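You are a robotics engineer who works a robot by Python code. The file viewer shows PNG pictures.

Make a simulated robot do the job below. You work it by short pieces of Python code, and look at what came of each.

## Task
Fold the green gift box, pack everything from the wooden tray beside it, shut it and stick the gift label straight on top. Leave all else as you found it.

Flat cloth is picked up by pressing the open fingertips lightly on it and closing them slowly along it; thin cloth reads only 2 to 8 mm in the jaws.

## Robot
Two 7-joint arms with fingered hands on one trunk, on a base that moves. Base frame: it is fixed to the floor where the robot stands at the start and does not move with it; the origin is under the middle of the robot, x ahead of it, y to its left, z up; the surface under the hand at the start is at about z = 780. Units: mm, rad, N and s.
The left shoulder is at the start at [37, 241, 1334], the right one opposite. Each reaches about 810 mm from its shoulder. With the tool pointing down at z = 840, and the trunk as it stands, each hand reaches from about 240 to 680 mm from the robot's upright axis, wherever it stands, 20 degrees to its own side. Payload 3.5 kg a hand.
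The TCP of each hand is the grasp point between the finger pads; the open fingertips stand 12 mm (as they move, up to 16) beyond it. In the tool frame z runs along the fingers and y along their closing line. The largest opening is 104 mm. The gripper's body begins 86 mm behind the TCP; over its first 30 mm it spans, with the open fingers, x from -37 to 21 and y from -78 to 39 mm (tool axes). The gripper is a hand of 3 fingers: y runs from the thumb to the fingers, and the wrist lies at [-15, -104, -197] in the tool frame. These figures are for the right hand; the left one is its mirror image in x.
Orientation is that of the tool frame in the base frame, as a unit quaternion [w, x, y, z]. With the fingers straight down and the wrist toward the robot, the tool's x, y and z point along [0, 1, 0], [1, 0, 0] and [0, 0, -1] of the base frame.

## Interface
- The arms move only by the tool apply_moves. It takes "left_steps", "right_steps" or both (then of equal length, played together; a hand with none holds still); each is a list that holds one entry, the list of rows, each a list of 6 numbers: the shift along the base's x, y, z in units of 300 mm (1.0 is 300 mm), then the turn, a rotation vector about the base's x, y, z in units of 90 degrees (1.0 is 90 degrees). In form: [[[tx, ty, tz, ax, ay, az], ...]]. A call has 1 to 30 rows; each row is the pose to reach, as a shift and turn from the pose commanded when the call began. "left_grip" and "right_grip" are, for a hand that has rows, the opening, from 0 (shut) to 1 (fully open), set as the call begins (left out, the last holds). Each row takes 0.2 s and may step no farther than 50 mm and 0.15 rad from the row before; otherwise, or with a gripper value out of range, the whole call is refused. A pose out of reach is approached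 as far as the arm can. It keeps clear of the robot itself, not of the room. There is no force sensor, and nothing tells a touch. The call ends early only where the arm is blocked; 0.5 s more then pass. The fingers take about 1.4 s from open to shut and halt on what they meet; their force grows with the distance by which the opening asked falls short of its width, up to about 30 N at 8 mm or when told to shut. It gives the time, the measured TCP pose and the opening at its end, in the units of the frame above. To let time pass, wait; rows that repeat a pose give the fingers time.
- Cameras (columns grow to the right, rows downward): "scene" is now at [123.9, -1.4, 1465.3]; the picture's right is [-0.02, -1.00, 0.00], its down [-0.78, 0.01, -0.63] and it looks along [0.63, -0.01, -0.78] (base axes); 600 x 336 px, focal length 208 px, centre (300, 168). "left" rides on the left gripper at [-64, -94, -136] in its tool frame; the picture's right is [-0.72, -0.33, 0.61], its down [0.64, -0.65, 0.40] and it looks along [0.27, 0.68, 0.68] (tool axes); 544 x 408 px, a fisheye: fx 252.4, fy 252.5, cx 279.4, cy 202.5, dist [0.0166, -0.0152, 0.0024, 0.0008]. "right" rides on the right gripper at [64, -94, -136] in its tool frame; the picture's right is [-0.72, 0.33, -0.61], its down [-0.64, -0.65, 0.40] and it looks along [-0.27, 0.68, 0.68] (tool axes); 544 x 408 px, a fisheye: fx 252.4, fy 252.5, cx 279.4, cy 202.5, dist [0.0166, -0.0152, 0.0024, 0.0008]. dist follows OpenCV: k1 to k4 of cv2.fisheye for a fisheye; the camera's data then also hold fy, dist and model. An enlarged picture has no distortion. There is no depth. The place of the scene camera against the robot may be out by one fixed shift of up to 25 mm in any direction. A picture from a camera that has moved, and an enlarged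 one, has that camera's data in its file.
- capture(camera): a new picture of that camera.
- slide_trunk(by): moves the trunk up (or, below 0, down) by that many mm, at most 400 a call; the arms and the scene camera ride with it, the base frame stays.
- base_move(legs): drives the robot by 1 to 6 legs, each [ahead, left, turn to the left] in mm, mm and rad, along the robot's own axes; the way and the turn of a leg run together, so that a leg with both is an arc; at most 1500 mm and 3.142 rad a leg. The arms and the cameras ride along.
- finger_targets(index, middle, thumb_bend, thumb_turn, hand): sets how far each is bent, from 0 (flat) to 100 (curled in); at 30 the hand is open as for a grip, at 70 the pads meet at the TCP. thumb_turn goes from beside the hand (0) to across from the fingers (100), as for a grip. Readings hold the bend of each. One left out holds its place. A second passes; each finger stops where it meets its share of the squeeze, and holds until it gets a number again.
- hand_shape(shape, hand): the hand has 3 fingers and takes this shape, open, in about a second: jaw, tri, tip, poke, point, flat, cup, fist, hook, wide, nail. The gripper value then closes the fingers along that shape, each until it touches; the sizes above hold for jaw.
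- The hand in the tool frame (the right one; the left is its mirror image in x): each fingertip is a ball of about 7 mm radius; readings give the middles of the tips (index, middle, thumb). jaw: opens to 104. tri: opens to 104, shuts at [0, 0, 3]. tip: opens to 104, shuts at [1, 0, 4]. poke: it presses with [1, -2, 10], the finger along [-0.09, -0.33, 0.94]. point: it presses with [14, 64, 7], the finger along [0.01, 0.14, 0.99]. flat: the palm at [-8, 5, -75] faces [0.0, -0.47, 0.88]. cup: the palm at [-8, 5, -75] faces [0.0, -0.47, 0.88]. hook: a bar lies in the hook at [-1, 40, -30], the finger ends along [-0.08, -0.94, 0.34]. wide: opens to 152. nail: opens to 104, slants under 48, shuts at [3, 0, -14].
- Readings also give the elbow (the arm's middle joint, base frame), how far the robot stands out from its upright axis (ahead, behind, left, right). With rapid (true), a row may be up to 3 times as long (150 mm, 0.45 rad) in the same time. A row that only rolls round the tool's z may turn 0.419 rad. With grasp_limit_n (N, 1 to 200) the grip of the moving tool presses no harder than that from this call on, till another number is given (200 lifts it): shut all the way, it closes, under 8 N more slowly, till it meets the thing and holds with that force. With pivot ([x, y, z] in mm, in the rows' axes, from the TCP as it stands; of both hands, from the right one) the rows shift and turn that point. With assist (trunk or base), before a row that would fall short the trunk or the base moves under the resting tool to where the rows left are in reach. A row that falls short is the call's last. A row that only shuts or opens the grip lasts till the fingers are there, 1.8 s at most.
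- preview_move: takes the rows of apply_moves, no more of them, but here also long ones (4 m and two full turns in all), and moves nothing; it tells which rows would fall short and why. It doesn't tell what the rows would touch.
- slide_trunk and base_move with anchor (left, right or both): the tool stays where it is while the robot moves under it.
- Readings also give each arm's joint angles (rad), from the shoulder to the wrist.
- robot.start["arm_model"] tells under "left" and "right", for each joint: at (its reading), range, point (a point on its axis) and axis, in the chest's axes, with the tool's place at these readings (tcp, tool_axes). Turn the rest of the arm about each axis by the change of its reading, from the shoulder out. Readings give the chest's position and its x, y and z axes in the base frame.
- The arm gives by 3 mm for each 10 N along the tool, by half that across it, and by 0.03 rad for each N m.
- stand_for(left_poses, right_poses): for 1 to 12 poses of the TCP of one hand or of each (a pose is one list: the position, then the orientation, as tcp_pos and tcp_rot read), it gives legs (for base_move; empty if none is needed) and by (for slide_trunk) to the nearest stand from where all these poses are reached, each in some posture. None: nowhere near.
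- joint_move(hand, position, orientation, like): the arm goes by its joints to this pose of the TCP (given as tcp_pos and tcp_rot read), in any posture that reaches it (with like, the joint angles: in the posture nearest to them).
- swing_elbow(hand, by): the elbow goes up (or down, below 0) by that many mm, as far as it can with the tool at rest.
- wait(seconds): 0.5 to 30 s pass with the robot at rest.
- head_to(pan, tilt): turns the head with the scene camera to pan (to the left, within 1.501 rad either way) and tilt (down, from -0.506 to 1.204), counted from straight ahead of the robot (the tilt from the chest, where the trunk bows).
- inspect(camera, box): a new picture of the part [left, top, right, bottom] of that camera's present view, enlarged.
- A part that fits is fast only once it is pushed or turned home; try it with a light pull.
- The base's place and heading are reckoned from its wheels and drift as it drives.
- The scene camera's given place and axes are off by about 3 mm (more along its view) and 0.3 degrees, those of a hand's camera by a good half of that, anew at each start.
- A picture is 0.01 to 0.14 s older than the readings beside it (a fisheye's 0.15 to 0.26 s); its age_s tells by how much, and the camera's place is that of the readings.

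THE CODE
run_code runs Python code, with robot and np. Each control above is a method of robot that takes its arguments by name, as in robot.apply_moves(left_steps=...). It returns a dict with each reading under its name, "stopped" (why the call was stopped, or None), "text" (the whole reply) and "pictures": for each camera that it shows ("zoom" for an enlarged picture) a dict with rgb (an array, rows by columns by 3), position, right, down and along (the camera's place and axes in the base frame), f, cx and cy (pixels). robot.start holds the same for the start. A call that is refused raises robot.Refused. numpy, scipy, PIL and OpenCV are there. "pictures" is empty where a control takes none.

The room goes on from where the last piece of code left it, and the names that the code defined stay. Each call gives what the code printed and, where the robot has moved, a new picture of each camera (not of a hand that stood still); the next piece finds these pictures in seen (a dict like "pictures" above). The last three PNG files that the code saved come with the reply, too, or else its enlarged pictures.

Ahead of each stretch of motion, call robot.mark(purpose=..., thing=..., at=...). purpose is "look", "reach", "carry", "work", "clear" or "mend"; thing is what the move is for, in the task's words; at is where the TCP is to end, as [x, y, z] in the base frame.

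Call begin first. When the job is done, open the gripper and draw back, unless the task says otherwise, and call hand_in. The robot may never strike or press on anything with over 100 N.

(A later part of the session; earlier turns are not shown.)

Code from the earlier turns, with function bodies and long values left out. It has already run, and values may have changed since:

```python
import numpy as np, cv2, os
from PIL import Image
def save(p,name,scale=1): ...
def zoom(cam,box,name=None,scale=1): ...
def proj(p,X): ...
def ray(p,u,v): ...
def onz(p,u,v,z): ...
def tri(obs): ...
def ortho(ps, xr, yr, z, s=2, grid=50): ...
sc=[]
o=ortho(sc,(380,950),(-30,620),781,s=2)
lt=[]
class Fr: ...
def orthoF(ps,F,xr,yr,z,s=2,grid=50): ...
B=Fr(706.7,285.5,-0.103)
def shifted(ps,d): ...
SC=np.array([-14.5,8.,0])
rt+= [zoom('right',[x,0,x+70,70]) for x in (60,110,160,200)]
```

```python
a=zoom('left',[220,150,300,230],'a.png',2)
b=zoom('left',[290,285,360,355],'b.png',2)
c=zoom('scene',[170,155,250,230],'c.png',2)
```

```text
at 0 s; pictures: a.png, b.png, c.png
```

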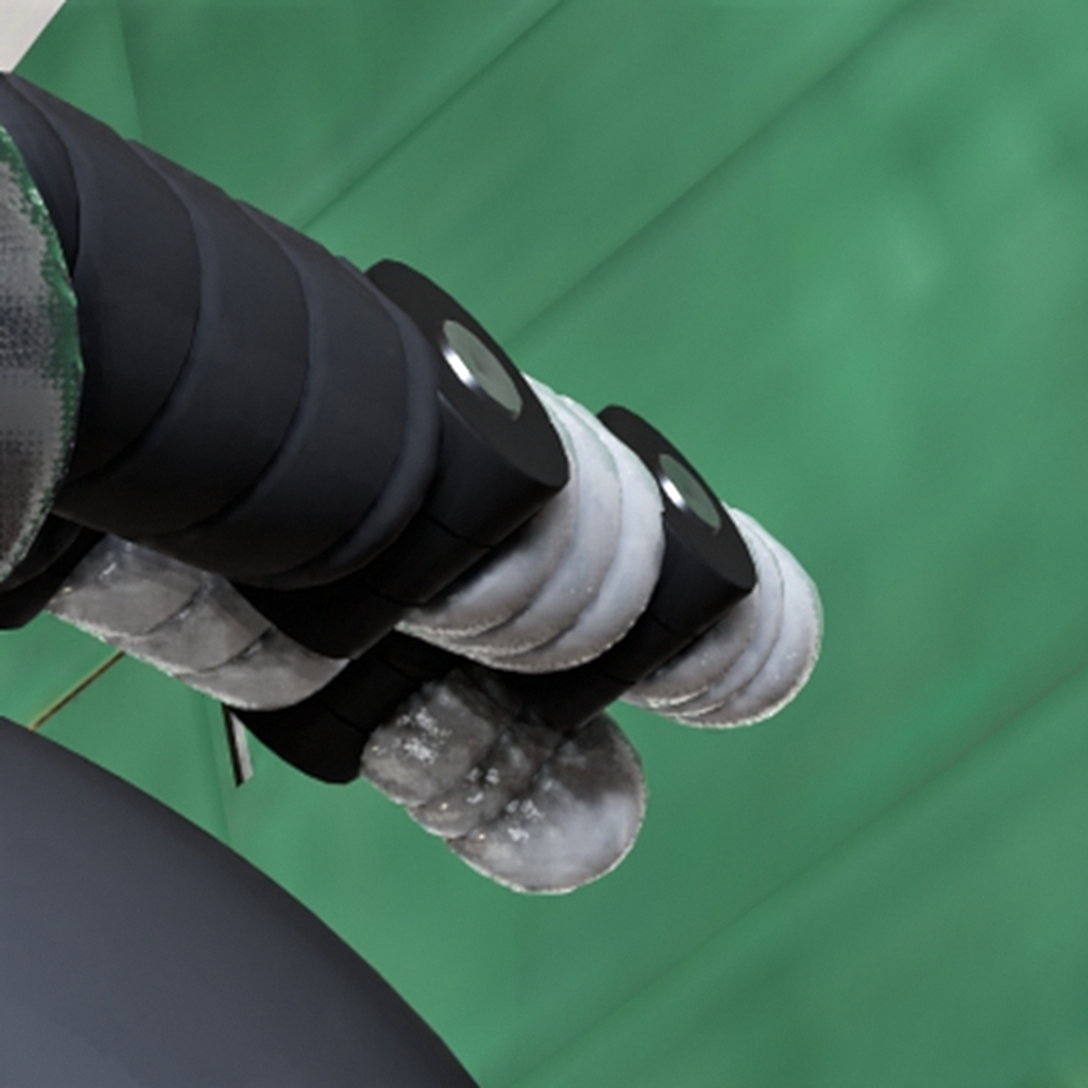

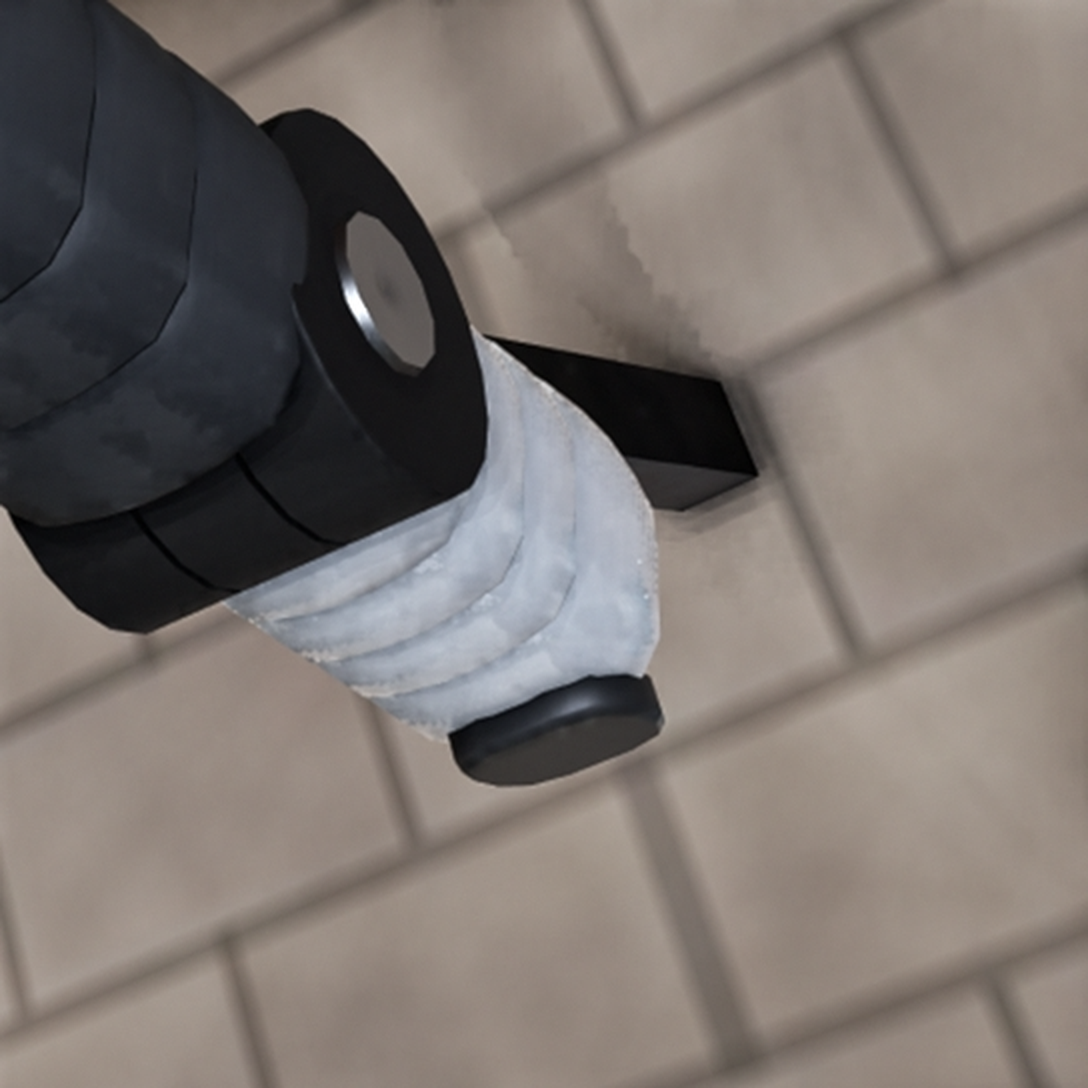

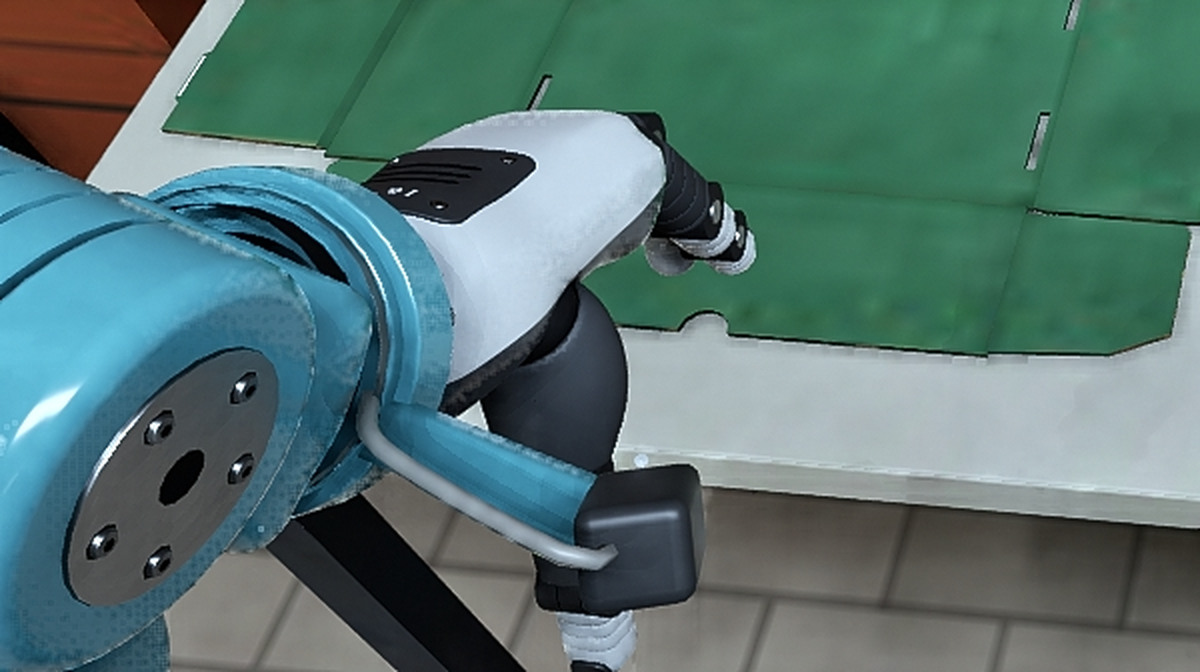

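```python
from scipy.spatial.transform import Rotation as Ro, Slerp
from scipy.optimize import least_squares
S=robot.start
def q2R(q): return Ro.from_quat([q[1],q[2],q[3],q[0]]).as_matrix()
def R2q(R):
    q=Ro.from_matrix(R).as_quat(); return [float(q[3]),float(q[0]),float(q[1]),float(q[2])]
def toolpt(p,u,v,hand,st,x):
    o,d=ray(p,u,v); R=q2R(st[hand+'_tcp_rot']); o=(o-st[hand+'_tcp_pos'])@R; d=d@R
    return o+d*(x-o[0])/d[0]
print('PIP',toolpt(a,241,184,'left',S,-17).round(),'DIP',toolpt(a,345,246,'left',S,-15).round(),'thumb IP',toolpt(b,194,146,'left',S,-11).round())
print('tip check',proj(a,np.array(S['left_tcp_pos'])+np.array(S['left_fingertips'])@q2R(S['left_tcp_rot']).T)*2, proj(b,np.array(S['left_tcp_pos'])+np.array(S['left_fingertips'])@q2R(S['left_tcp_rot']).T)*2)
AM=S['arm_model']
def rot(ax,t):
    ax=np.asarray(ax,float); ax=ax/np.linalg.norm(ax); K=np.array([[0,-ax[2],ax[1]],[ax[2],0,-ax[0]],[-ax[1],ax[0],0]])
    return np.eye(3)+np.sin(t)*K+(1-np.cos(t))*K@K
def fk(h,q,full=False):
    m=AM[h]; R=np.eye(3); t=np.zeros(3); P=[];A=[]
    for i in range(7):
        p=np.array(m['point'][i]); ax=np.array(m['axis'][i]); P.append(R@p+t);A.append(R@ax)
        r=rot(ax,q[i]-m['at'][i]); t=R@(p-r@p)+t; R=R@r
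    X=R@np.array(m['tcp'])+t; Rt=R@np.array(m['tool_axes']).T
    return (X,Rt,np.array(P),np.array(A)) if full else (X,Rt)
for h in('left','right'):
    X,Rt,P,A=fk(h,S[h+'_joint angles'],True); C=np.array(S['chest axes']).T
    print(h,(C@X+S['chest position']).round(1),(C@Rt).round(2),(P@C.T+S['chest position']).round())
    print('in tool',((P-X)@Rt).round(),(A@Rt).round(2))
    print('zero',fk(h,np.zeros(7),True)[2].round())
r=robot.preview_move(right_steps=[[[0,0,-0.3,0,0,0]]]); print(r['text'])
a2=zoom('scene',[335,110,455,230],'a.png',2)
b2=zoom('right',[0,290,130,408],'b.png',1)
```

```text
PIP [-17.  42. -35.] DIP [-15.  51. -12.] thumb IP [-11. -52. -19.]
tip check [[ 715.1602243   615.32705367]
 [ 521.4908047   789.82987344]
 [1494.69959842 2552.97960659]] [[ -148.50791602 -1066.34539594]
 [ -316.15373217  -915.29073949]
 [  526.28377214   610.94234688]]
left [ 359.8  197.8 1033. ] [[ 0.  1. -0.]
 [ 1. -0. -0.]
 [-0. -0. -1.]] [[  38.  174. 1333.]
 [  38.  241. 1333.]
 [  42.  267. 1247.]
 [  77.  322. 1044.]
 [ 150.  287. 1092.]
 [ 255.  213. 1230.]
 [ 289.  213. 1186.]]
in tool [[ -24. -322. -300.]
 [  43. -322. -300.]
 [  69. -318. -214.]
 [ 124. -283.  -11.]
 [  89. -210.  -59.]
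 [  15. -104. -197.]
 [  15.  -71. -153.]] [[-1.    0.    0.  ]
 [ 0.    1.   -0.04]
 [-0.3  -0.04 -0.95]
 [-0.92 -0.26  0.3 ]
 [ 0.39 -0.56  0.73]
 [-0.92 -0.32  0.24]
 [ 0.   -0.6  -0.8 ]]
zero [[  20.  174.    0.]
 [  20.  240.    0.]
 [  20.  241.  -90.]
 [  49.  241. -302.]
 [  20.  241. -391.]
 [  20.  241. -580.]
 [  20.  241. -635.]]
right [ 454.7 -132.8 1017.8] [[-0.  1.  0.]
 [ 1.  0.  0.]
 [ 0.  0. -1.]] [[  38. -173. 1333.]
 [  38. -240. 1333.]
 [  76. -273. 1258.]
 [ 186. -334. 1086.]
 [ 253. -276. 1114.]
 [ 350. -148. 1215.]
 [ 383. -148. 1171.]]
in tool [[ -40. -416. -316.]
 [-107. -416. -316.]
 [-140. -379. -240.]
 [-201. -269.  -68.]
 [-143. -202.  -97.]
 [ -15. -104. -197.]
 [ -15.  -71. -153.]] [[-1.   -0.   -0.  ]
 [ 0.   -0.9   0.44]
 [-0.37  0.41  0.83]
 [-0.74  0.42 -0.53]
 [ 0.67  0.51 -0.53]
 [-0.74  0.54 -0.41]
 [ 0.    0.6   0.8 ]]
zero [[  20. -174.    0.]
 [  20. -240.    0.]
 [  20. -240.  -90.]
 [  49. -241. -302.]
 [  20. -240. -391.]
 [  20. -240. -580.]
 [  20. -240. -635.]]
every row is in reach
right fingertips at the last pose, as now bent (base frame): [[511.0, -127.0, 925.0], [512.0, -144.0, 924.0], [394.0, -133.0, 926.0]]
at 0 s; pictures: scene, a.png, b.png
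```

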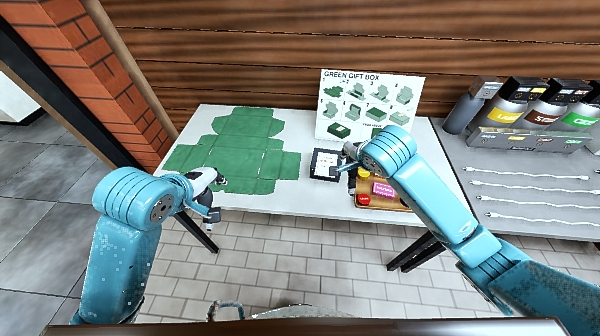

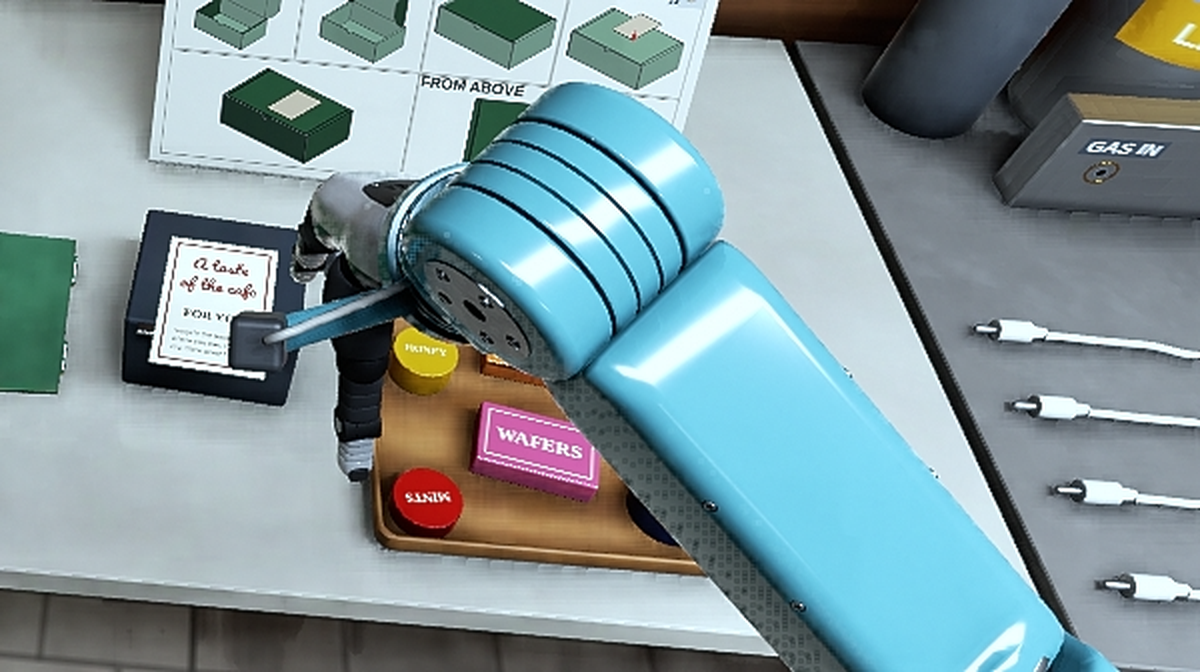

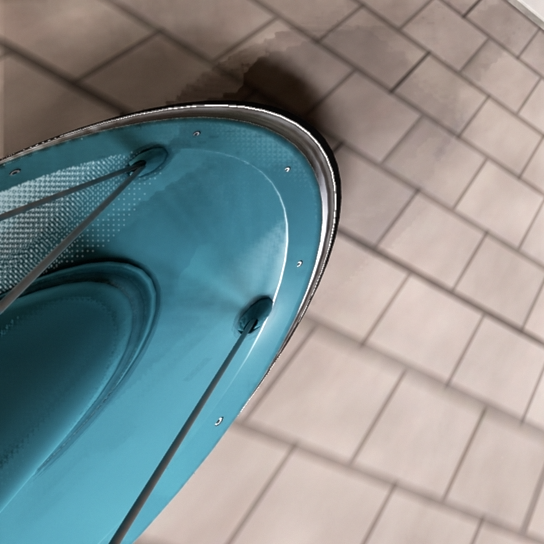

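```python
pl=zoom('left',[360,0,540,120]); pr=zoom('right',[270,150,350,230]); pr2=zoom('right',[205,285,275,355])
def ownray(p,u,v,hand,st,mirror=False):
    o,d=ray(p,u,v); R=q2R(st[hand+'_tcp_rot']); o=(o-st[hand+'_tcp_pos'])@R; d=d@R
    if mirror: o=o*[-1,1,1]; d=d*[-1,1,1]
    return o,d
def tri2(L):
    A=np.zeros((3,3));bb=np.zeros(3)
    for o,d in L: M=np.eye(3)-np.outer(d,d);A+=M;bb+=M@o
    X=np.linalg.solve(A,bb); return X.round(1),[round(float(np.linalg.norm((np.eye(3)-np.outer(d,d))@(X-o))),1) for o,d in L]
print('PIP',tri2([ownray(a,241,184,'left',S,True),ownray(pl,395/2,383/2,'right',S)]))
print('DIP',tri2([ownray(a,345,246,'left',S,True),ownray(pl,370/2,491/2,'right',S)]))
print('IP',tri2([ownray(b,194,146,'left',S,True),ownray(pl,925/2,287/2,'right',S)]))
pw=zoom('left',[400,0,540,60])
pics=robot.start['pictures']
# draw tool grid (x=0 plane) of right hand over the left camera's zoom
def overlay_grid(p,hand,st,name):
    im=cv2.resize(np.asarray(p['rgb']).copy(),None,fx=2,fy=2,interpolation=cv2.INTER_CUBIC)
    R=q2R(st[hand+'_tcp_rot']);t=np.array(st[hand+'_tcp_pos'])
    for y in range(-160,81,20):
        for z in range(-240,21,20):
            uv=proj(p,t+R@[0,y,z])[0]*2
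            if np.all(np.isfinite(uv)) and np.all(np.abs(uv)<5000):
                cv2.circle(im,tuple(int(v) for v in uv),2,(255,255,0),-1)
                if y%40==0 and z%40==0: cv2.putText(im,f'{y},{z}',(int(uv[0])+3,int(uv[1])),0,0.4,(255,60,60),1)
    Image.fromarray(im).save(name)
overlay_grid(pw,'right',S,'a.png')
ps=zoom('scene',[90,150,240,240])
overlay_grid(dict(ps,position=ps['position']+SC),'left',S,'b.png')
```

```text
PIP (array([ 13.2,  52.6, -27.5]), [0.0, 0.0])
DIP (array([11.4, 61.1, -3.1]), [0.0, 0.0])
IP (array([  6.8, -48.3,  -9.8]), [0.2, 0.2])
at 0 s; pictures: a.png, b.png
```

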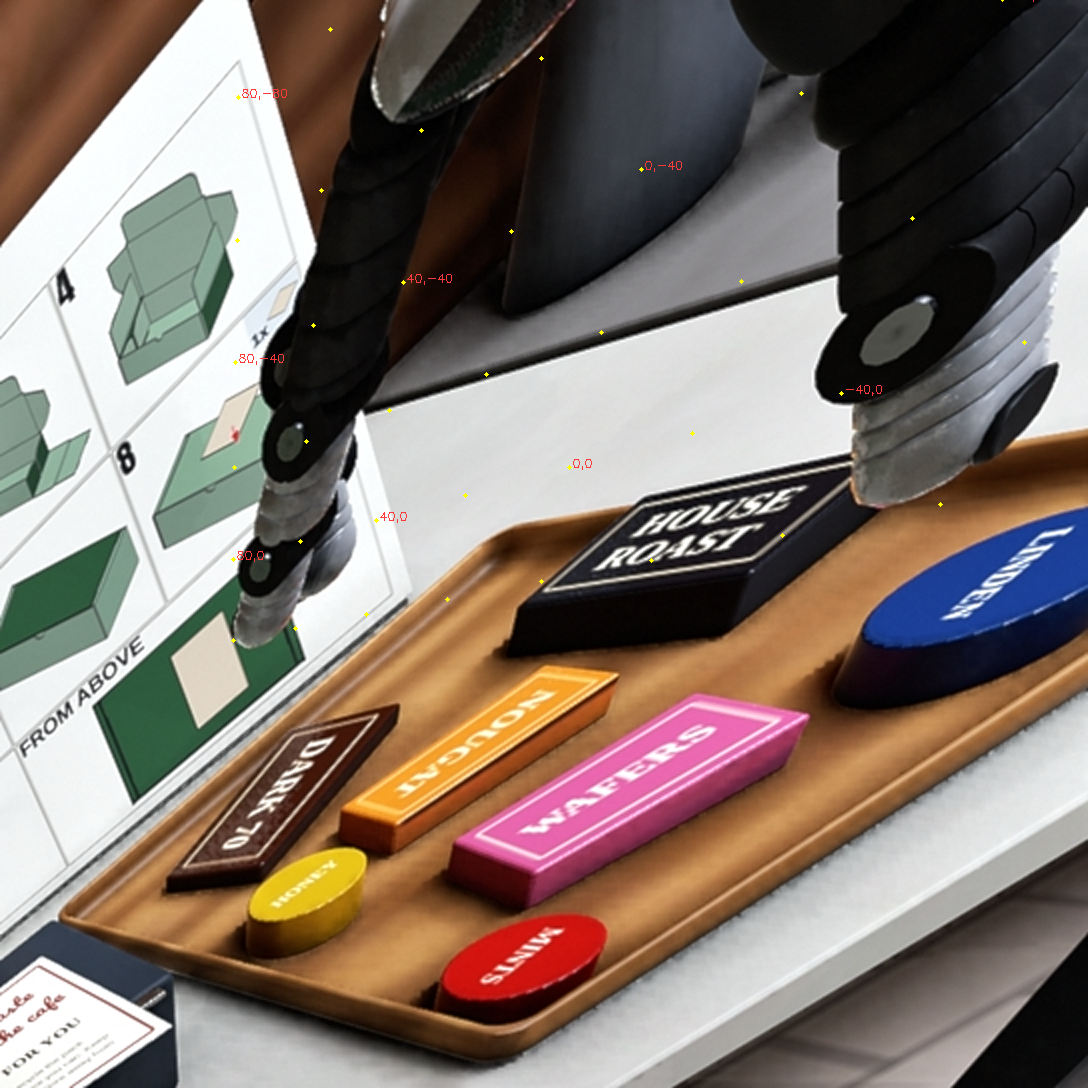

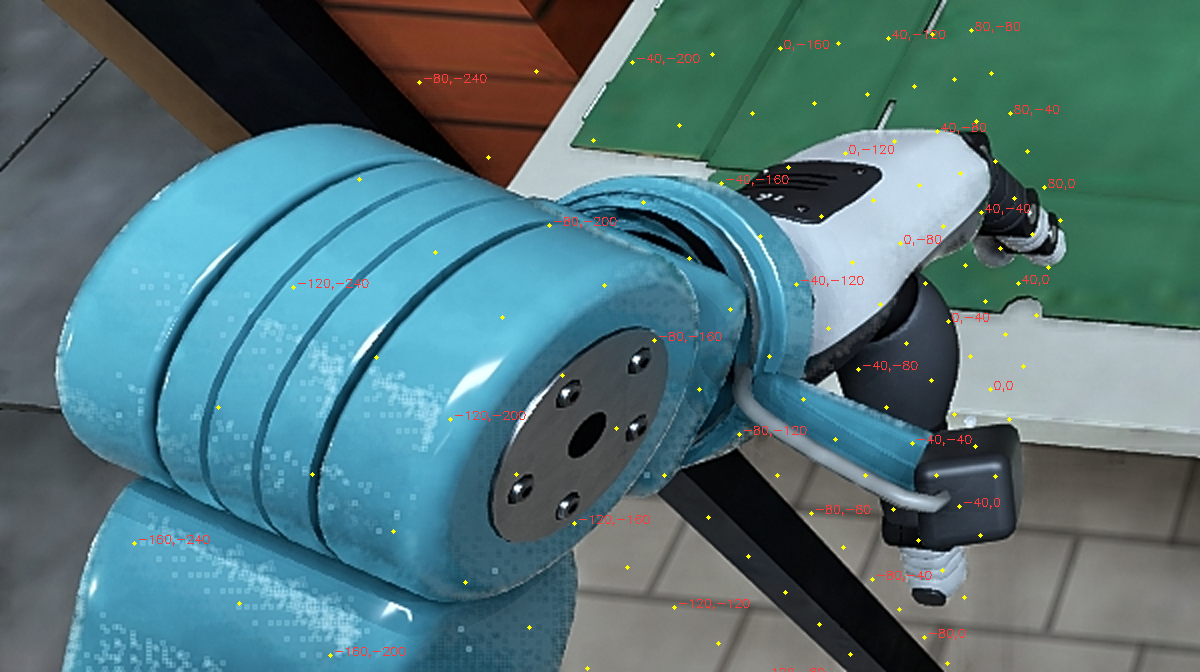

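```python
V0={'scene_tray':zoom('scene',[345,150,430,215]),'scene_label':zoom('scene',[303,143,353,185]),
    'left_tray':zoom('left',[410,0,540,100]),'left_label':zoom('left',[360,35,450,115]),'right_label':zoom('right',[180,135,290,240]),
    'right_tray':zoom('right',[215,195,375,385]),'card':zoom('left',[400,0,460,40])}
R0=np.array([[0,1,0],[1,0,0],[0,0,-1.]]).T
d2r=np.pi/180
def Rz(t): return rot([0,0,1],t*d2r)
def Ry(t): return rot([0,1,0],t*d2r)
def Rx(t): return rot([1,0,0],t*d2r)
def Rh(yaw=0,pitch=0,roll=0): return Rz(yaw)@Ry(-pitch)@Rx(roll)@R0
def ik(h,X,R,q0,w=0.02,qpref=None):
    rg=np.array(AM[h]['range']); lo=rg[:,0]+0.03; hi=rg[:,1]-0.03; q=np.clip(np.array(q0,float),lo,hi)
    for it in range(60):
        x,r,P,A=fk(h,q,True)
        e=np.r_[(X-x)/200,Ro.from_matrix(R@r.T).as_rotvec()]
        J=np.r_[np.cross(A,x-P).T/200,A.T]
        free=np.ones(7,bool)
        for _ in range(3):
            Jf=J*free; Ji=Jf.T@np.linalg.inv(Jf@Jf.T+1e-3*np.eye(6)); dq=Ji@e
            mid=(lo+hi)/2; g=-((q-mid)/(hi-lo)*2)**5*0.2*(it<40)
            dq=dq+(np.eye(7)-Ji@Jf)@(g*free)
            bad=((q+dq<lo)&(dq<0)&(q<=lo+1e-6))|((q+dq>hi)&(dq>0)&(q>=hi-1e-6))
            if not bad.any(): break
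            free&=~bad
        n=np.abs(dq).max()
        if n>0.3: dq*=0.3/n
        q=np.clip(q+dq,lo,hi)
        if np.linalg.norm(e)<2e-4 and it>8: break
    x,r=fk(h,q)
    return q,float(np.linalg.norm(X-x)),float(np.linalg.norm(Ro.from_matrix(R@r.T).as_rotvec()))
CP=np.array(S['chest axes']).T
def testseq(h,poses,chest,C=CP,q0=None):
    q=np.array(q0 if q0 is not None else S[h+'_joint angles']);out=[]
    for X,R in poses:
        q,ep,er=ik(h,C.T@(X-chest),C.T@R,q); P=fk(h,q,True)[2]@C.T+chest
        out.append((q.copy(),ep,er,P[3]))
    return out
def mir(h,p): 
    p=np.array(p,float); 
    if h=='left': p[...,0]*=-1
    return p
FT=np.array([0,106,-19.])
def at(pt,R,off): return (np.array(pt,float)-R@off,R)
for D,zs in((410,1150),(410,1100),(380,1150)):
    print('D',D,'z',zs); ch=np.array([-40-D+20,0,zs-780.])
    L=[at([110,10,9],Rh(-25,-5),FT),at([-70,10,9],Rh(-25,-5),FT),at([25,30,9],Rh(-35,-5),FT)]
    for q,ep,er,el in testseq('left',L,ch): print(' L',q.round(1),round(ep),round(er,2),el.round())
    Rr=[at([235,-200,25],Rh(50,10),FT),at([240,-150,35],Rh(50,10),FT),at([200,-110,110],Rh(65,10),FT),at([90,-100,150],Rh(80,10),FT),at([10,-100,135],Rh(80,10),FT),at([-145,-30,-12],Rh(40,10),FT),at([-50,-30,55],Rh(40,0),FT)]
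    for q,ep,er,el in testseq('right',Rr,ch): print(' R',q.round(1),round(ep),round(er,2),el.round())
Image.fromarray(np.zeros((8,8,3),np.uint8)).save('a.png')
```

```text
D 410 z 1150
 L [ 0.5  0.2 -0.6  1.8  0.3 -1.5  0.3] 0 0.0 [-261.  274.  108.]
 L [ 0.1  0.3 -0.9  2.4  0.  -1.7  0.5] 0 0.0 [-373.  316.   78.]
 L [ 0.4  0.5 -0.7  2.1  0.5 -1.5  0.3] 0 0.0 [-296.  355.  113.]
 R [ 0.9  0.5 -0.6  0.7  1.5 -1.  -1.2] 0 0.0 [-180. -365.  216.]
 R [ 0.9  0.4 -0.6  0.8  1.4 -1.  -1. ] 0 0.0 [-179. -354.  209.]
 R [ 1.   0.5 -0.7  0.9  1.5 -1.2 -1. ] 0 0.0 [-165. -361.  237.]
 R [ 1.   0.7 -0.7  1.3  1.6 -1.4 -1. ] 0 0.0 [-200. -412.  233.]
 R [ 0.7  0.9 -0.6  1.8  1.7 -1.2 -0.9] 0 0.0 [-262. -461.  223.]
 R [-0.4  0.7 -0.7  2.4 -0.  -0.8  0.3] 0 0.0 [-487. -418.  136.]
 R [ 0.3  0.6 -0.7  2.4  0.4 -1.5  0.3] 0 0.0 [-336. -394.  118.]
D 410 z 1100
 L [ 0.7  0.3 -0.8  1.9  0.4 -1.6  0.5] 0 0.0 [-221.  304.   91.]
 L [ 0.7  0.5 -1.3  2.5  0.4 -1.7  1.1] 0 0.0 [-228.  370.  114.]
 L [ 0.9  0.7 -1.2  2.2  0.7 -1.3  0.7] 0 0.0 [-214.  417.  169.]
 R [ 0.9  0.5 -0.6  0.9  1.4 -1.1 -1. ] 0 0.0 [-186. -383.  173.]
 R [ 1.   0.5 -0.6  1.   1.4 -1.1 -0.8] 0 0.0 [-180. -369.  169.]
 R [ 1.1  0.5 -0.7  1.   1.5 -1.3 -0.9] 0 0.0 [-161. -369.  204.]
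 R [ 1.   0.7 -0.7  1.4  1.7 -1.4 -0.9] 0 0.0 [-191. -417.  205.]
 R [ 0.8  0.9 -0.7  1.8  1.7 -1.3 -0.8] 0 0.0 [-252. -467.  195.]
 R [-0.3  0.8 -0.7  2.5  0.  -0.9  0.4] 22 0.04 [-460. -433.   91.]
 R [ 0.8  0.8 -1.1  2.5  0.7 -1.4  0.7] 5 0.02 [-246. -440.  161.]
D 380 z 1150
 L [ 0.4  0.2 -0.7  1.9  0.2 -1.5  0.3] 0 0.0 [-250.  281.   98.]
 L [ 0.   0.3 -0.9  2.4 -0.1 -1.7  0.5] 0 0.0 [-370.  317.   76.]
 L [ 0.3  0.5 -0.7  2.2  0.4 -1.5  0.3] 0 0.0 [-288.  359.  106.]
 R [ 0.8  0.6 -0.6  1.   1.5 -1.  -1. ] 0 0.0 [-184. -396.  198.]
 R [ 0.8  0.6 -0.7  1.1  1.4 -0.9 -0.8] 0 0.0 [-178. -383.  194.]
 R [ 0.9  0.6 -0.7  1.2  1.5 -1.2 -0.9] 0 0.0 [-160. -389.  223.]
 R [ 0.9  0.8 -0.7  1.5  1.7 -1.3 -0.9] 0 0.0 [-193. -434.  230.]
 R [ 0.7  1.  -0.6  1.9  1.7 -1.2 -0.8] 0 0.0 [-254. -478.  229.]
 R [-0.5  0.7 -0.7  2.4 -0.1 -0.8  0.3] 0 0.0 [-484. -419.  147.]
 R [ 0.4  0.7 -0.9  2.5  0.4 -1.4  0.5] 7 0.02 [-288. -424.  146.]
at 0 s; pictures: a.png
```

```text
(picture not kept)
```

```python
ST=dict(S)
def upd(r,show=True):
    global ST
    for k,v in r.items():
        if k not in('pictures','text'): ST[k]=v
    if show: print(r['text'])
    return r
def leg_to(x,y,th):
    x0,y0,t0=ST['robot x, y, heading']; dt=th-t0; d=rot([0,0,1],-(t0+dt/2))@np.array([x-x0,y-y0,0])
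    k=np.sinc(dt/2/np.pi); return [float(d[0]/k),float(d[1]/k),float(dt)]
tg=B.w([-220-420,0,0]); lg=leg_to(tg[0],tg[1],B.th); print(lg)
robot.mark(purpose='reach',thing='green gift box blank',at=[float(v) for v in B.w([-280,200,85])])
r=upd(robot.base_move(legs=[lg]),False); print(r['stopped'],ST['robot x, y, heading'])
r=upd(robot.slide_trunk(by=-170))
```

```text
[54.18104332064415, 357.2896370784508, -0.104]
None [74.1, 341.1, -0.107]
time: 5.2
left_tcp_pos: [454.7, 499.8, 833.2]
left_tcp_rot: [-0.033, 0.743, 0.668, -0.03]
left_opening: 103.7
left_shape: jaw
left_bend: [30.0, 30.0, 30.0, 97.0]
left_fingertips: [[-6.6, 58.1, 3.3], [11.4, 58.8, 3.8], [-0.9, -59.5, 2.1]]
left_joint angles: [0.079, 0.269, -0.257, 2.512, 0.056, -1.827, 0.379]
left_elbow: [186.2, 645.0, 865.1]
right_tcp_pos: [508.6, 161.0, 847.9]
right_tcp_rot: [0.0, 0.744, 0.668, 0.002]
right_opening: 103.5
right_shape: jaw
right_bend: [30.0, 30.0, 30.0, 97.0]
right_fingertips: [[6.2, 58.3, 3.0], [-11.0, 58.8, 4.0], [0.1, -58.5, 2.0]]
right_joint angles: [0.412, 0.22, -0.506, 2.225, -0.01, -1.773, 0.546]
right_elbow: [216.3, 31.5, 880.0]
trunk travel left (down, up): [-259.0, 495.0]
robot x, y, heading: [74.1, 341.5, -0.107]
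stands out: [530.0, 240.0, 375.0, 358.0]
chest position: [128.9, 335.8, 1164.9]
chest axes: [[0.9809, -0.106, -0.1629], [0.1074, 0.9942, 0.0], [0.1619, -0.0175, 0.9866]]
head pan, tilt: [-0.016, 0.89]
at 5 s; pictures: scene, right, left
```

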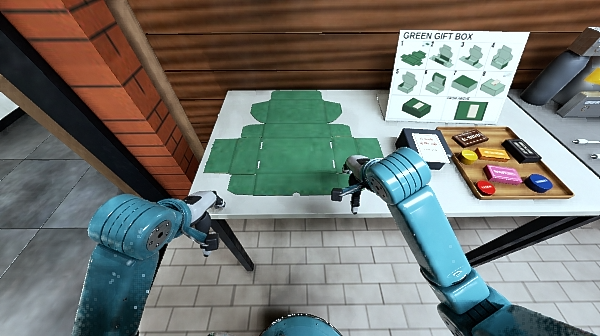

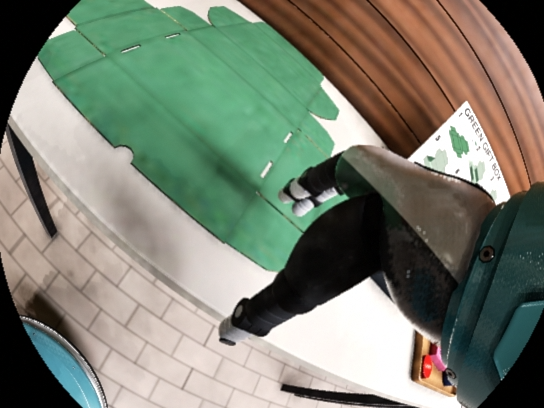

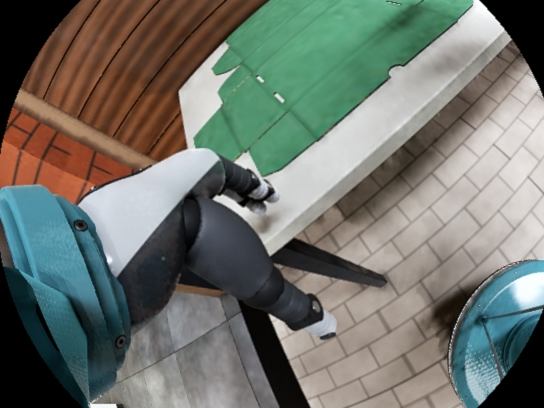

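```python
def T4(R=np.eye(3),t=(0,0,0)):
    M=np.eye(4);M[:3,:3]=R;M[:3,3]=t;return M
def hinge(p,ax,deg):
    R=rot(ax,deg*d2r);p=np.array(p,float);return T4(R,p-R@p)
HZ=1.0
PAN={'base':[(-82,-128),(-82,128),(82,128),(82,-128)],
 'F':[(-82,-125),(-82,125),(-161,125),(-161,11),(-150,0),(-161,-11),(-161,-125)],
 'K':[(82,-125),(82,125),(160,125),(160,-125)],
 'lid':[(160,-117.5),(160,117.5),(320,117.5),(320,-117.5)],
 'tuck':[(320,-112),(320,112),(372,112),(386,106),(392,92),(392,-92),(386,-106),(372,-112)]}
for n,s in(('L',1),('R',-1)):
    m=lambda P:[(u,s*v) for u,v in P]
    PAN['Fe'+n]=m([(-85,125),(-85,198),(-90,202),(-145,202),(-157,177),(-160,125)])
    PAN['Ke'+n]=m([(85,125),(85,198),(90,202),(143,202),(155,177),(158,125)])
    PAN['S'+n]=m([(-83,128),(83,128),(83,207.5),(-83,207.5)])
    PAN['B'+n]=m([(-79,207.5),(79,207.5),(79,213.5),(-79,213.5)])
    PAN['I'+n]=m([(-79,213.5),(79,213.5),(76,290.5),(58,290.5),(57,293.5),(29,293.5),(28,290.5),(-28,290.5),(-29,293.5),(-57,293.5),(-58,290.5),(-76,290.5)])
    PAN['W'+n]=m([(161,117.5),(313,117.5),(289,187),(229,187),(200,168),(178,149),(166,132)])
    PAN['s1'+n]=m([(27,119),(60,119),(60,124),(27,124)]);PAN['s2'+n]=m([(-27,119),(-60,119),(-60,124),(-27,124)])
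def boxT(A):
    g=lambda k:A.get(k,0.)
    T={'base':A.get('M',np.eye(4))}
    T['F']=T['base']@hinge([-82,0,HZ],[0,1,0],g('F')); T['K']=T['base']@hinge([82,0,HZ],[0,-1,0],g('K'))
    T['lid']=T['K']@hinge([160,0,HZ],[0,-1,0],g('lid')); T['tuck']=T['lid']@hinge([320,0,HZ],[0,-1,0],g('tuck'))
    for n,s in(('L',1),('R',-1)):
        T['Fe'+n]=T['F']@hinge([0,s*125,HZ],[s,0,0],g('Fe'+n)); T['Ke'+n]=T['K']@hinge([0,s*125,HZ],[s,0,0],g('Ke'+n))
        T['S'+n]=T['base']@hinge([0,s*128,HZ],[s,0,0],g('S'+n)); T['B'+n]=T['S'+n]@hinge([0,s*207.5,HZ],[s,0,0],g('B'+n))
        T['I'+n]=T['B'+n]@hinge([0,s*213.5,HZ],[s,0,0],g('I'+n)); T['W'+n]=T['lid']@hinge([0,s*117.5,HZ],[s,0,0],g('W'+n))
        T['s1'+n]=T['s2'+n]=T['base']
    return T
def bpt(A,k,u,v,z=1.5): return (boxT(A)[k]@np.array([u,v,z,1.]))[:3]
def boxpolys(A,F):
    T=boxT(A); return {k:F.w((np.c_[np.array(P,float),np.full(len(P),1.5),np.ones(len(P))]@T[k].T)[:,:3]) for k,P in PAN.items()}
def draw(p,polys,name=None,scale=2,pts=None,col=(255,255,0)):
    im=cv2.resize(np.asarray(p['rgb']).copy(),None,fx=scale,fy=scale,interpolation=cv2.INTER_CUBIC)
    for k,P in (polys or {}).items():
        Q=np.concatenate([np.linspace(P[i],P[(i+1)%len(P)],8) for i in range(len(P))])
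        uv=proj(p,Q)*scale
        if np.all(np.isfinite(uv)) and np.abs(uv).max()<2e4: cv2.polylines(im,[np.round((uv-0.5)*8).astype(np.int32)],False,col,1,cv2.LINE_AA,3)
    if pts is not None:
        for uv in proj(p,pts)*scale:
            if np.all(np.isfinite(uv)): cv2.drawMarker(im,(int(uv[0]),int(uv[1])),(255,0,0),cv2.MARKER_CROSS,8,1)
    if name: Image.fromarray(im).save(name)
    return im
def tiles(cam,box,n=(2,2),ov=8):
    l,t,r,b=box;out=[]
    for i in range(n[0]):
        for j in range(n[1]):
            W,H=(600,336) if cam=='scene' else (544,408)
            out.append(zoom(cam,[max(0,int(l+(r-l)*i/n[0]-ov)),max(0,int(t+(b-t)*j/n[1]-ov)),min(W,int(l+(r-l)*(i+1)/n[0]+ov)),min(H,int(t+(b-t)*(j+1)/n[1]+ov))]))
    return out
def orthoM(ps,F,xr,yr,z,s,polys=None):
    o=orthoF(ps,F,xr,yr,z,s)
    for k,P in (polys or {}).items():
        L=F.l(P); uv=np.c_[(yr[1]-L[:,1])*s,(xr[1]-L[:,0])*s]
        cv2.polylines(o,[np.round(uv*8).astype(np.int32)],True,(255,255,0),1,cv2.LINE_AA,3)
    return o
rt=tiles('right',[30,0,340,280],(3,3)); lt=tiles('left',[185,0,470,230],(3,3)); sc=tiles('scene',[190,85,390,215],(3,4))
P0=boxpolys({},B)
o=[orthoM(p,B,(-240,170),(-320,320),1.5,1.5,P0) for p in(rt,lt,sc)]
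Image.fromarray(np.vstack(o)).save('a.png')
```

```text
at 5 s; pictures: a.png
```

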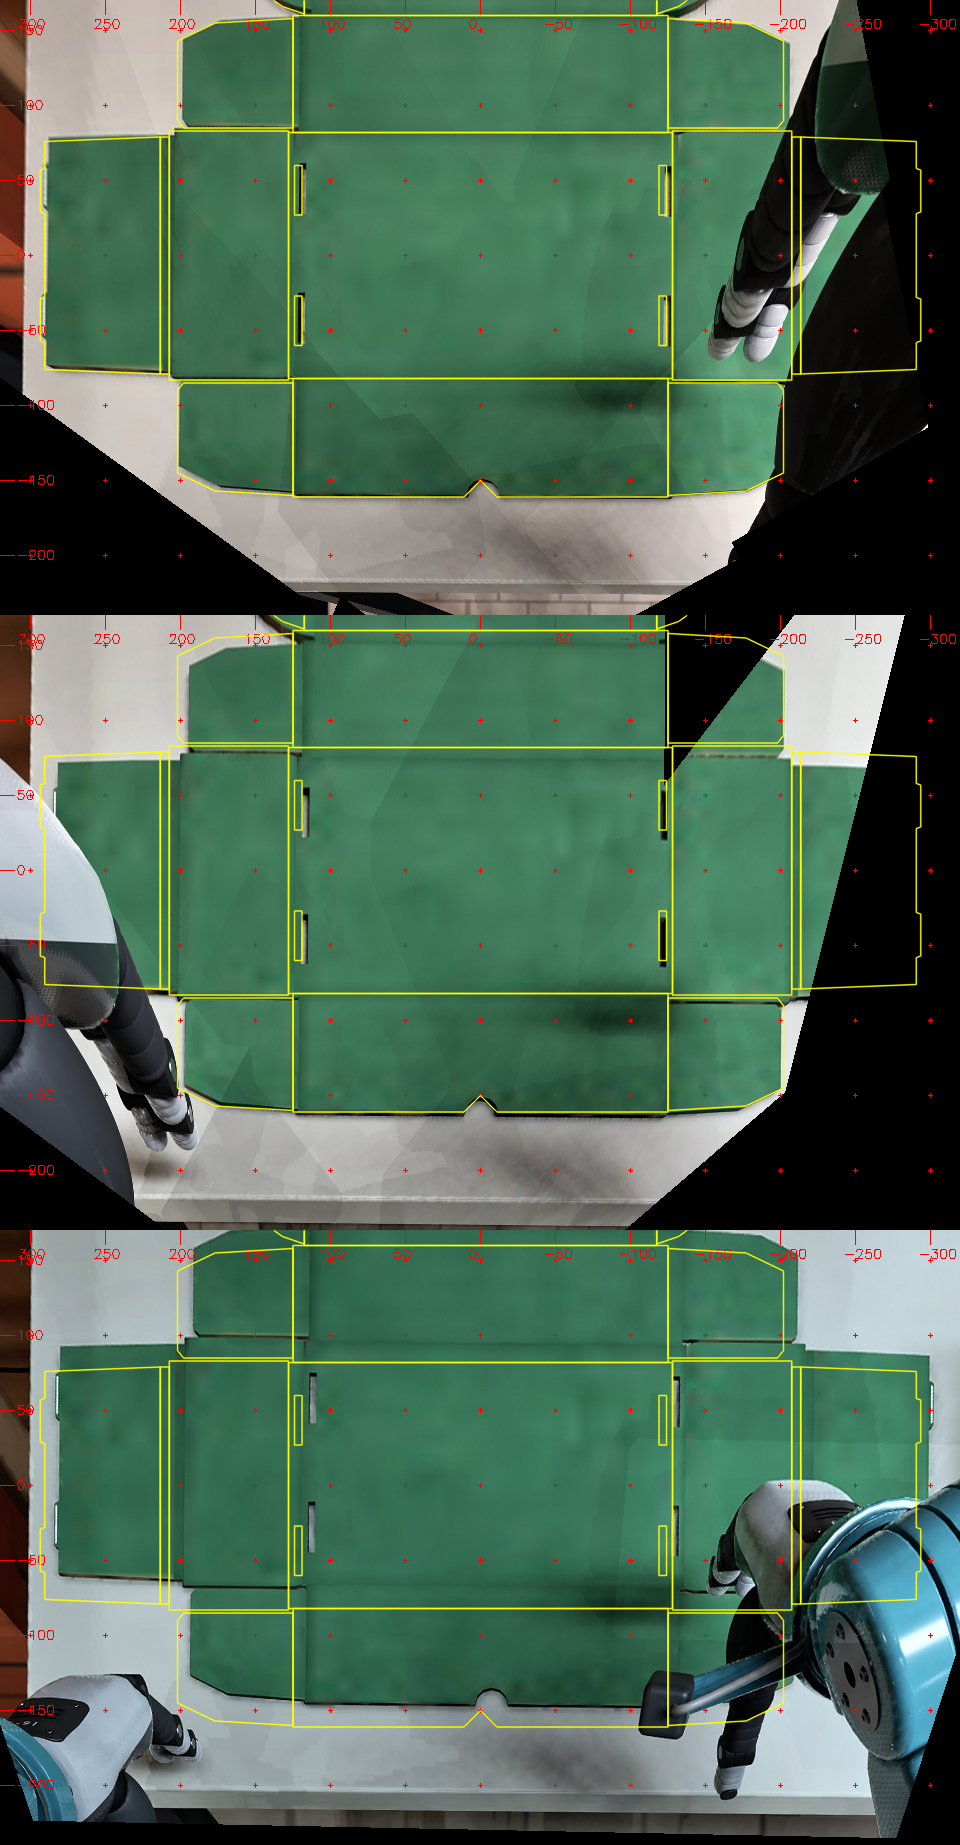

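```python
B=Fr(*B.w([0,-2.5,0])[:2],-0.103)
TB=Fr(B.o[0],B.o[1],B.th)   # table frame: front edge u=-219
CMD={}
def sync(*hs):
    for h in hs or('left','right'): CMD[h]=(np.array(ST[h+'_tcp_pos'],float),q2R(ST[h+'_tcp_rot']))
def W(F,pt,R,off=(0,0,0)):
    Rw=F.R@R; return (F.w(pt)-Rw@np.array(off,float),Rw)
def ang(Ra,Rb): return float(np.linalg.norm(Ro.from_matrix(Rb@Ra.T).as_rotvec()))
def path(start,wps,off=(0,0,0),step=40,astep=0.135,smooth=0):
    off=np.array(off,float);out=[];p0,r0=start
    for w in wps:
        p1,r1=w[:2]; st=w[2] if len(w)>2 else step
        a0,a1=p0+r0@off,p1+r1@off; rv=Ro.from_matrix(r1@r0.T).as_rotvec()
        n=max(1,int(np.ceil(max(np.linalg.norm(a1-a0)/st,np.linalg.norm(rv)/astep,(np.linalg.norm(a1-a0)*0+np.linalg.norm(p1-p0))/44)-1e-6)))
        for i in range(1,n+1):
            R=Ro.from_rotvec(rv*i/n).as_matrix()@r0; out.append((a0+(a1-a0)*i/n-R@off,R))
        p0,r0=p1,r1
    return out
def rows_of(c,ps): return [[float(x) for x in np.r_[(p-c[0])/300,Ro.from_matrix(R@c[1].T).as_rotvec()/(np.pi/2)]] for p,R in ps]
def pad(L,n,c): return list(L)+[L[-1] if len(L) else c]*(n-len(L))
def prev(left=None,right=None):
    n=max(len(left or[]),len(right or[]));kw={}
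    idx=np.unique(np.round(np.linspace(0,n-1,min(n,30))).astype(int))
    for h,L in(('left',left),('right',right)):
        if L: LL=pad(L,n,CMD[h]); kw[h+'_steps']=[rows_of(CMD[h],[LL[i] for i in idx])]
    r=robot.preview_move(**kw); print(n,'rows;',r['text']); return r
def tips(h,F=None):
    P=np.array(ST[h+'_tcp_pos'])+np.array(ST[h+'_fingertips'])@q2R(ST[h+'_tcp_rot']).T
    return P if F is None else F.l(P)
def report(F=None,hs=('left','right')):
    F=F or B
    for h in hs:
        e=np.array(ST[h+'_tcp_pos'])-CMD[h][0]
        print(h,'tcp',F.l(ST[h+'_tcp_pos']).round(1),'err',(e@F.R).round(1),round(ang(q2R(ST[h+'_tcp_rot']),CMD[h][1]),3),'tips',tips(h,F).round(1).tolist(),'open',ST[h+'_opening'],'bend',ST[h+'_bend'],'q',np.round(ST[h+'_joint angles'],2).tolist(),'elbow',F.l(ST[h+'_elbow']).round())
def run(left=None,right=None,quiet=False,**kw):
    n=max(len(left or[]),len(right or[]))
    Ls={h:pad(L,n,CMD[h]) for h,L in(('left',left),('right',right)) if L}
    nc=int(np.ceil(n/30)); bs=np.round(np.linspace(0,n,nc+1)).astype(int)
    for i,j in zip(bs[:-1],bs[1:]):
        a={h+'_steps':[rows_of(CMD[h],L[i:j])] for h,L in Ls.items()}
        r=upd(robot.apply_moves(**a,**kw),False)
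        for h,L in Ls.items(): CMD[h]=L[j-1]
        extra=[l for l in r['text'].split('\n') if not l.startswith(('time','left_','right_','trunk travel','robot x','stands out','chest','head pan'))]
        if extra: print('NOTE',extra)
        if r['stopped']:
            print('STOPPED',r['stopped']); report(); return r
    if not quiet: report(hs=list(Ls))
    return r
def mark(p,t,pose): robot.mark(purpose=p,thing=t,at=[float(v) for v in (pose[0] if isinstance(pose,tuple) else pose)])
sync()
mark('reach','green gift box blank',B.w([-150,40,40]))
r=upd(robot.hand_shape(shape='flat',hand='left'),False)
r=upd(robot.hand_shape(shape='flat',hand='right'))
report()
print(robot.preview_move(left_steps=[[[0]*6]],right_steps=[[[0]*6]])['text'], tips('left'),tips('right'))
```

```text
time: 7.0
left_tcp_pos: [454.8, 499.8, 833.0]
left_tcp_rot: [-0.033, 0.743, 0.668, -0.03]
left_opening: 0.0
left_shape: flat
left_bend: [2.0, 0.0, 32.0, 0.0]
left_fingertips: [[-12.0, 93.7, -20.0], [11.1, 105.4, -18.6], [-42.2, 55.2, -46.9]]
left_joint angles: [0.079, 0.269, -0.257, 2.512, 0.056, -1.827, 0.379]
left_elbow: [186.1, 647.2, 869.3]
right_tcp_pos: [508.8, 161.1, 847.8]
right_tcp_rot: [-0.001, 0.744, 0.668, 0.001]
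right_opening: 0.0
right_shape: flat
right_bend: [4.0, 2.0, 33.0, 14.0]
right_fingertips: [[10.8, 91.4, -18.2], [-10.4, 102.9, -16.5], [47.6, 51.9, -45.3]]
right_joint angles: [0.412, 0.22, -0.506, 2.225, -0.01, -1.773, 0.546]
right_elbow: [217.0, 32.6, 879.6]
trunk travel left (down, up): [-259.0, 495.0]
robot x, y, heading: [74.2, 341.5, -0.107]
stands out: [567.0, 240.0, 376.0, 358.0]
chest position: [129.0, 335.8, 1164.8]
chest axes: [[0.9809, -0.106, -0.163], [0.1074, 0.9942, 0.0], [0.162, -0.0175, 0.9866]]
head pan, tilt: [-0.016, 0.89]
left tcp [-272.6  189.8   53. ] err [ 0.1  0.  -0.2] 0.0 tips [[-177.5, 177.5, 64.6], [-165.9, 200.5, 62.1], [-213.6, 147.4, 94.8]] open 0.0 bend [2.0, 0.0, 32.0, 0.0] q [0.08, 0.27, -0.26, 2.51, 0.06, -1.83, 0.38] elbow [-555.  309.   89.]
right tcp [-184.1 -141.6   67.8] err [ 0.2  0.1 -0.1] 0.003 tips [[-92.6, -131.3, 86.0], [-81.2, -152.5, 84.3], [-131.9, -94.4, 113.2]] open 0.0 bend [4.0, 2.0, 33.0, 14.0] q [0.41, 0.22, -0.51, 2.22, -0.01, -1.77, 0.55] elbow [-461. -299.  100.]
every row is in reach
left fingertips at the last pose, as now bent (base frame): [[547.0, 477.0, 845.0], [563.0, 498.0, 842.0], [510.0, 451.0, 875.0]]
right fingertips at the last pose, as now bent (base frame): [[600.0, 162.0, 866.0], [610.0, 139.0, 864.0], [565.0, 202.0, 893.0]] [[548.10233839 477.79297664 844.57819391]
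 [562.01429725 499.53978578 842.12999194]
 [509.15537089 451.58809252 874.81621255]] [[600.82842637 161.97550037 866.01653754]
 [609.98668903 139.6684857  864.25491287]
 [565.5025342  202.7260302  893.22638248]]
at 7 s; pictures: scene, right, left
```

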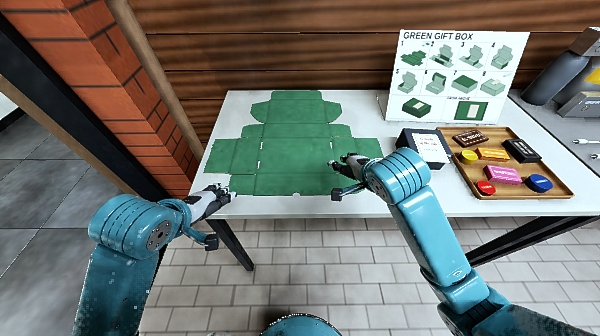

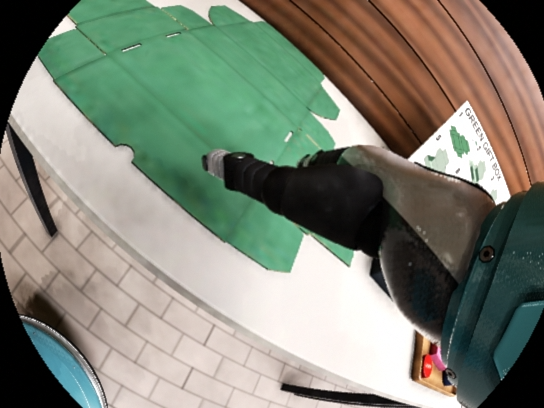

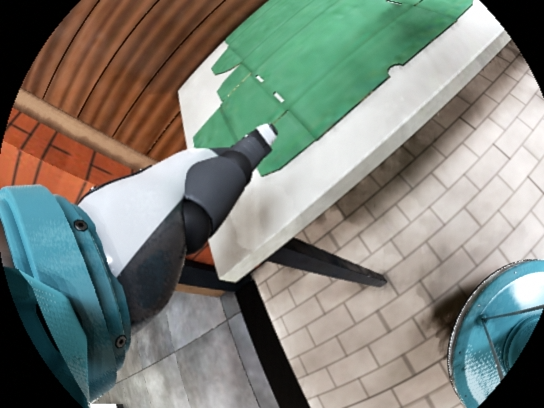

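```python
SCR=np.array([-14.5,7.5,0])
def fixs(p):
    th=ST['robot x, y, heading'][2]; return dict(p,position=np.asarray(p['position'])+rot([0,0,1],th)@SCR)
def zs(box,name=None,scale=2): return fixs(zoom('scene',box,name,scale))
V1={'tray':zs([430,118,580,205],'a.png'),'label':zs([385,120,465,172],'b.png'),'card':zs([385,92,505,128],'c.png')}
```

```text
at 7 s; pictures: a.png, b.png, c.png
```

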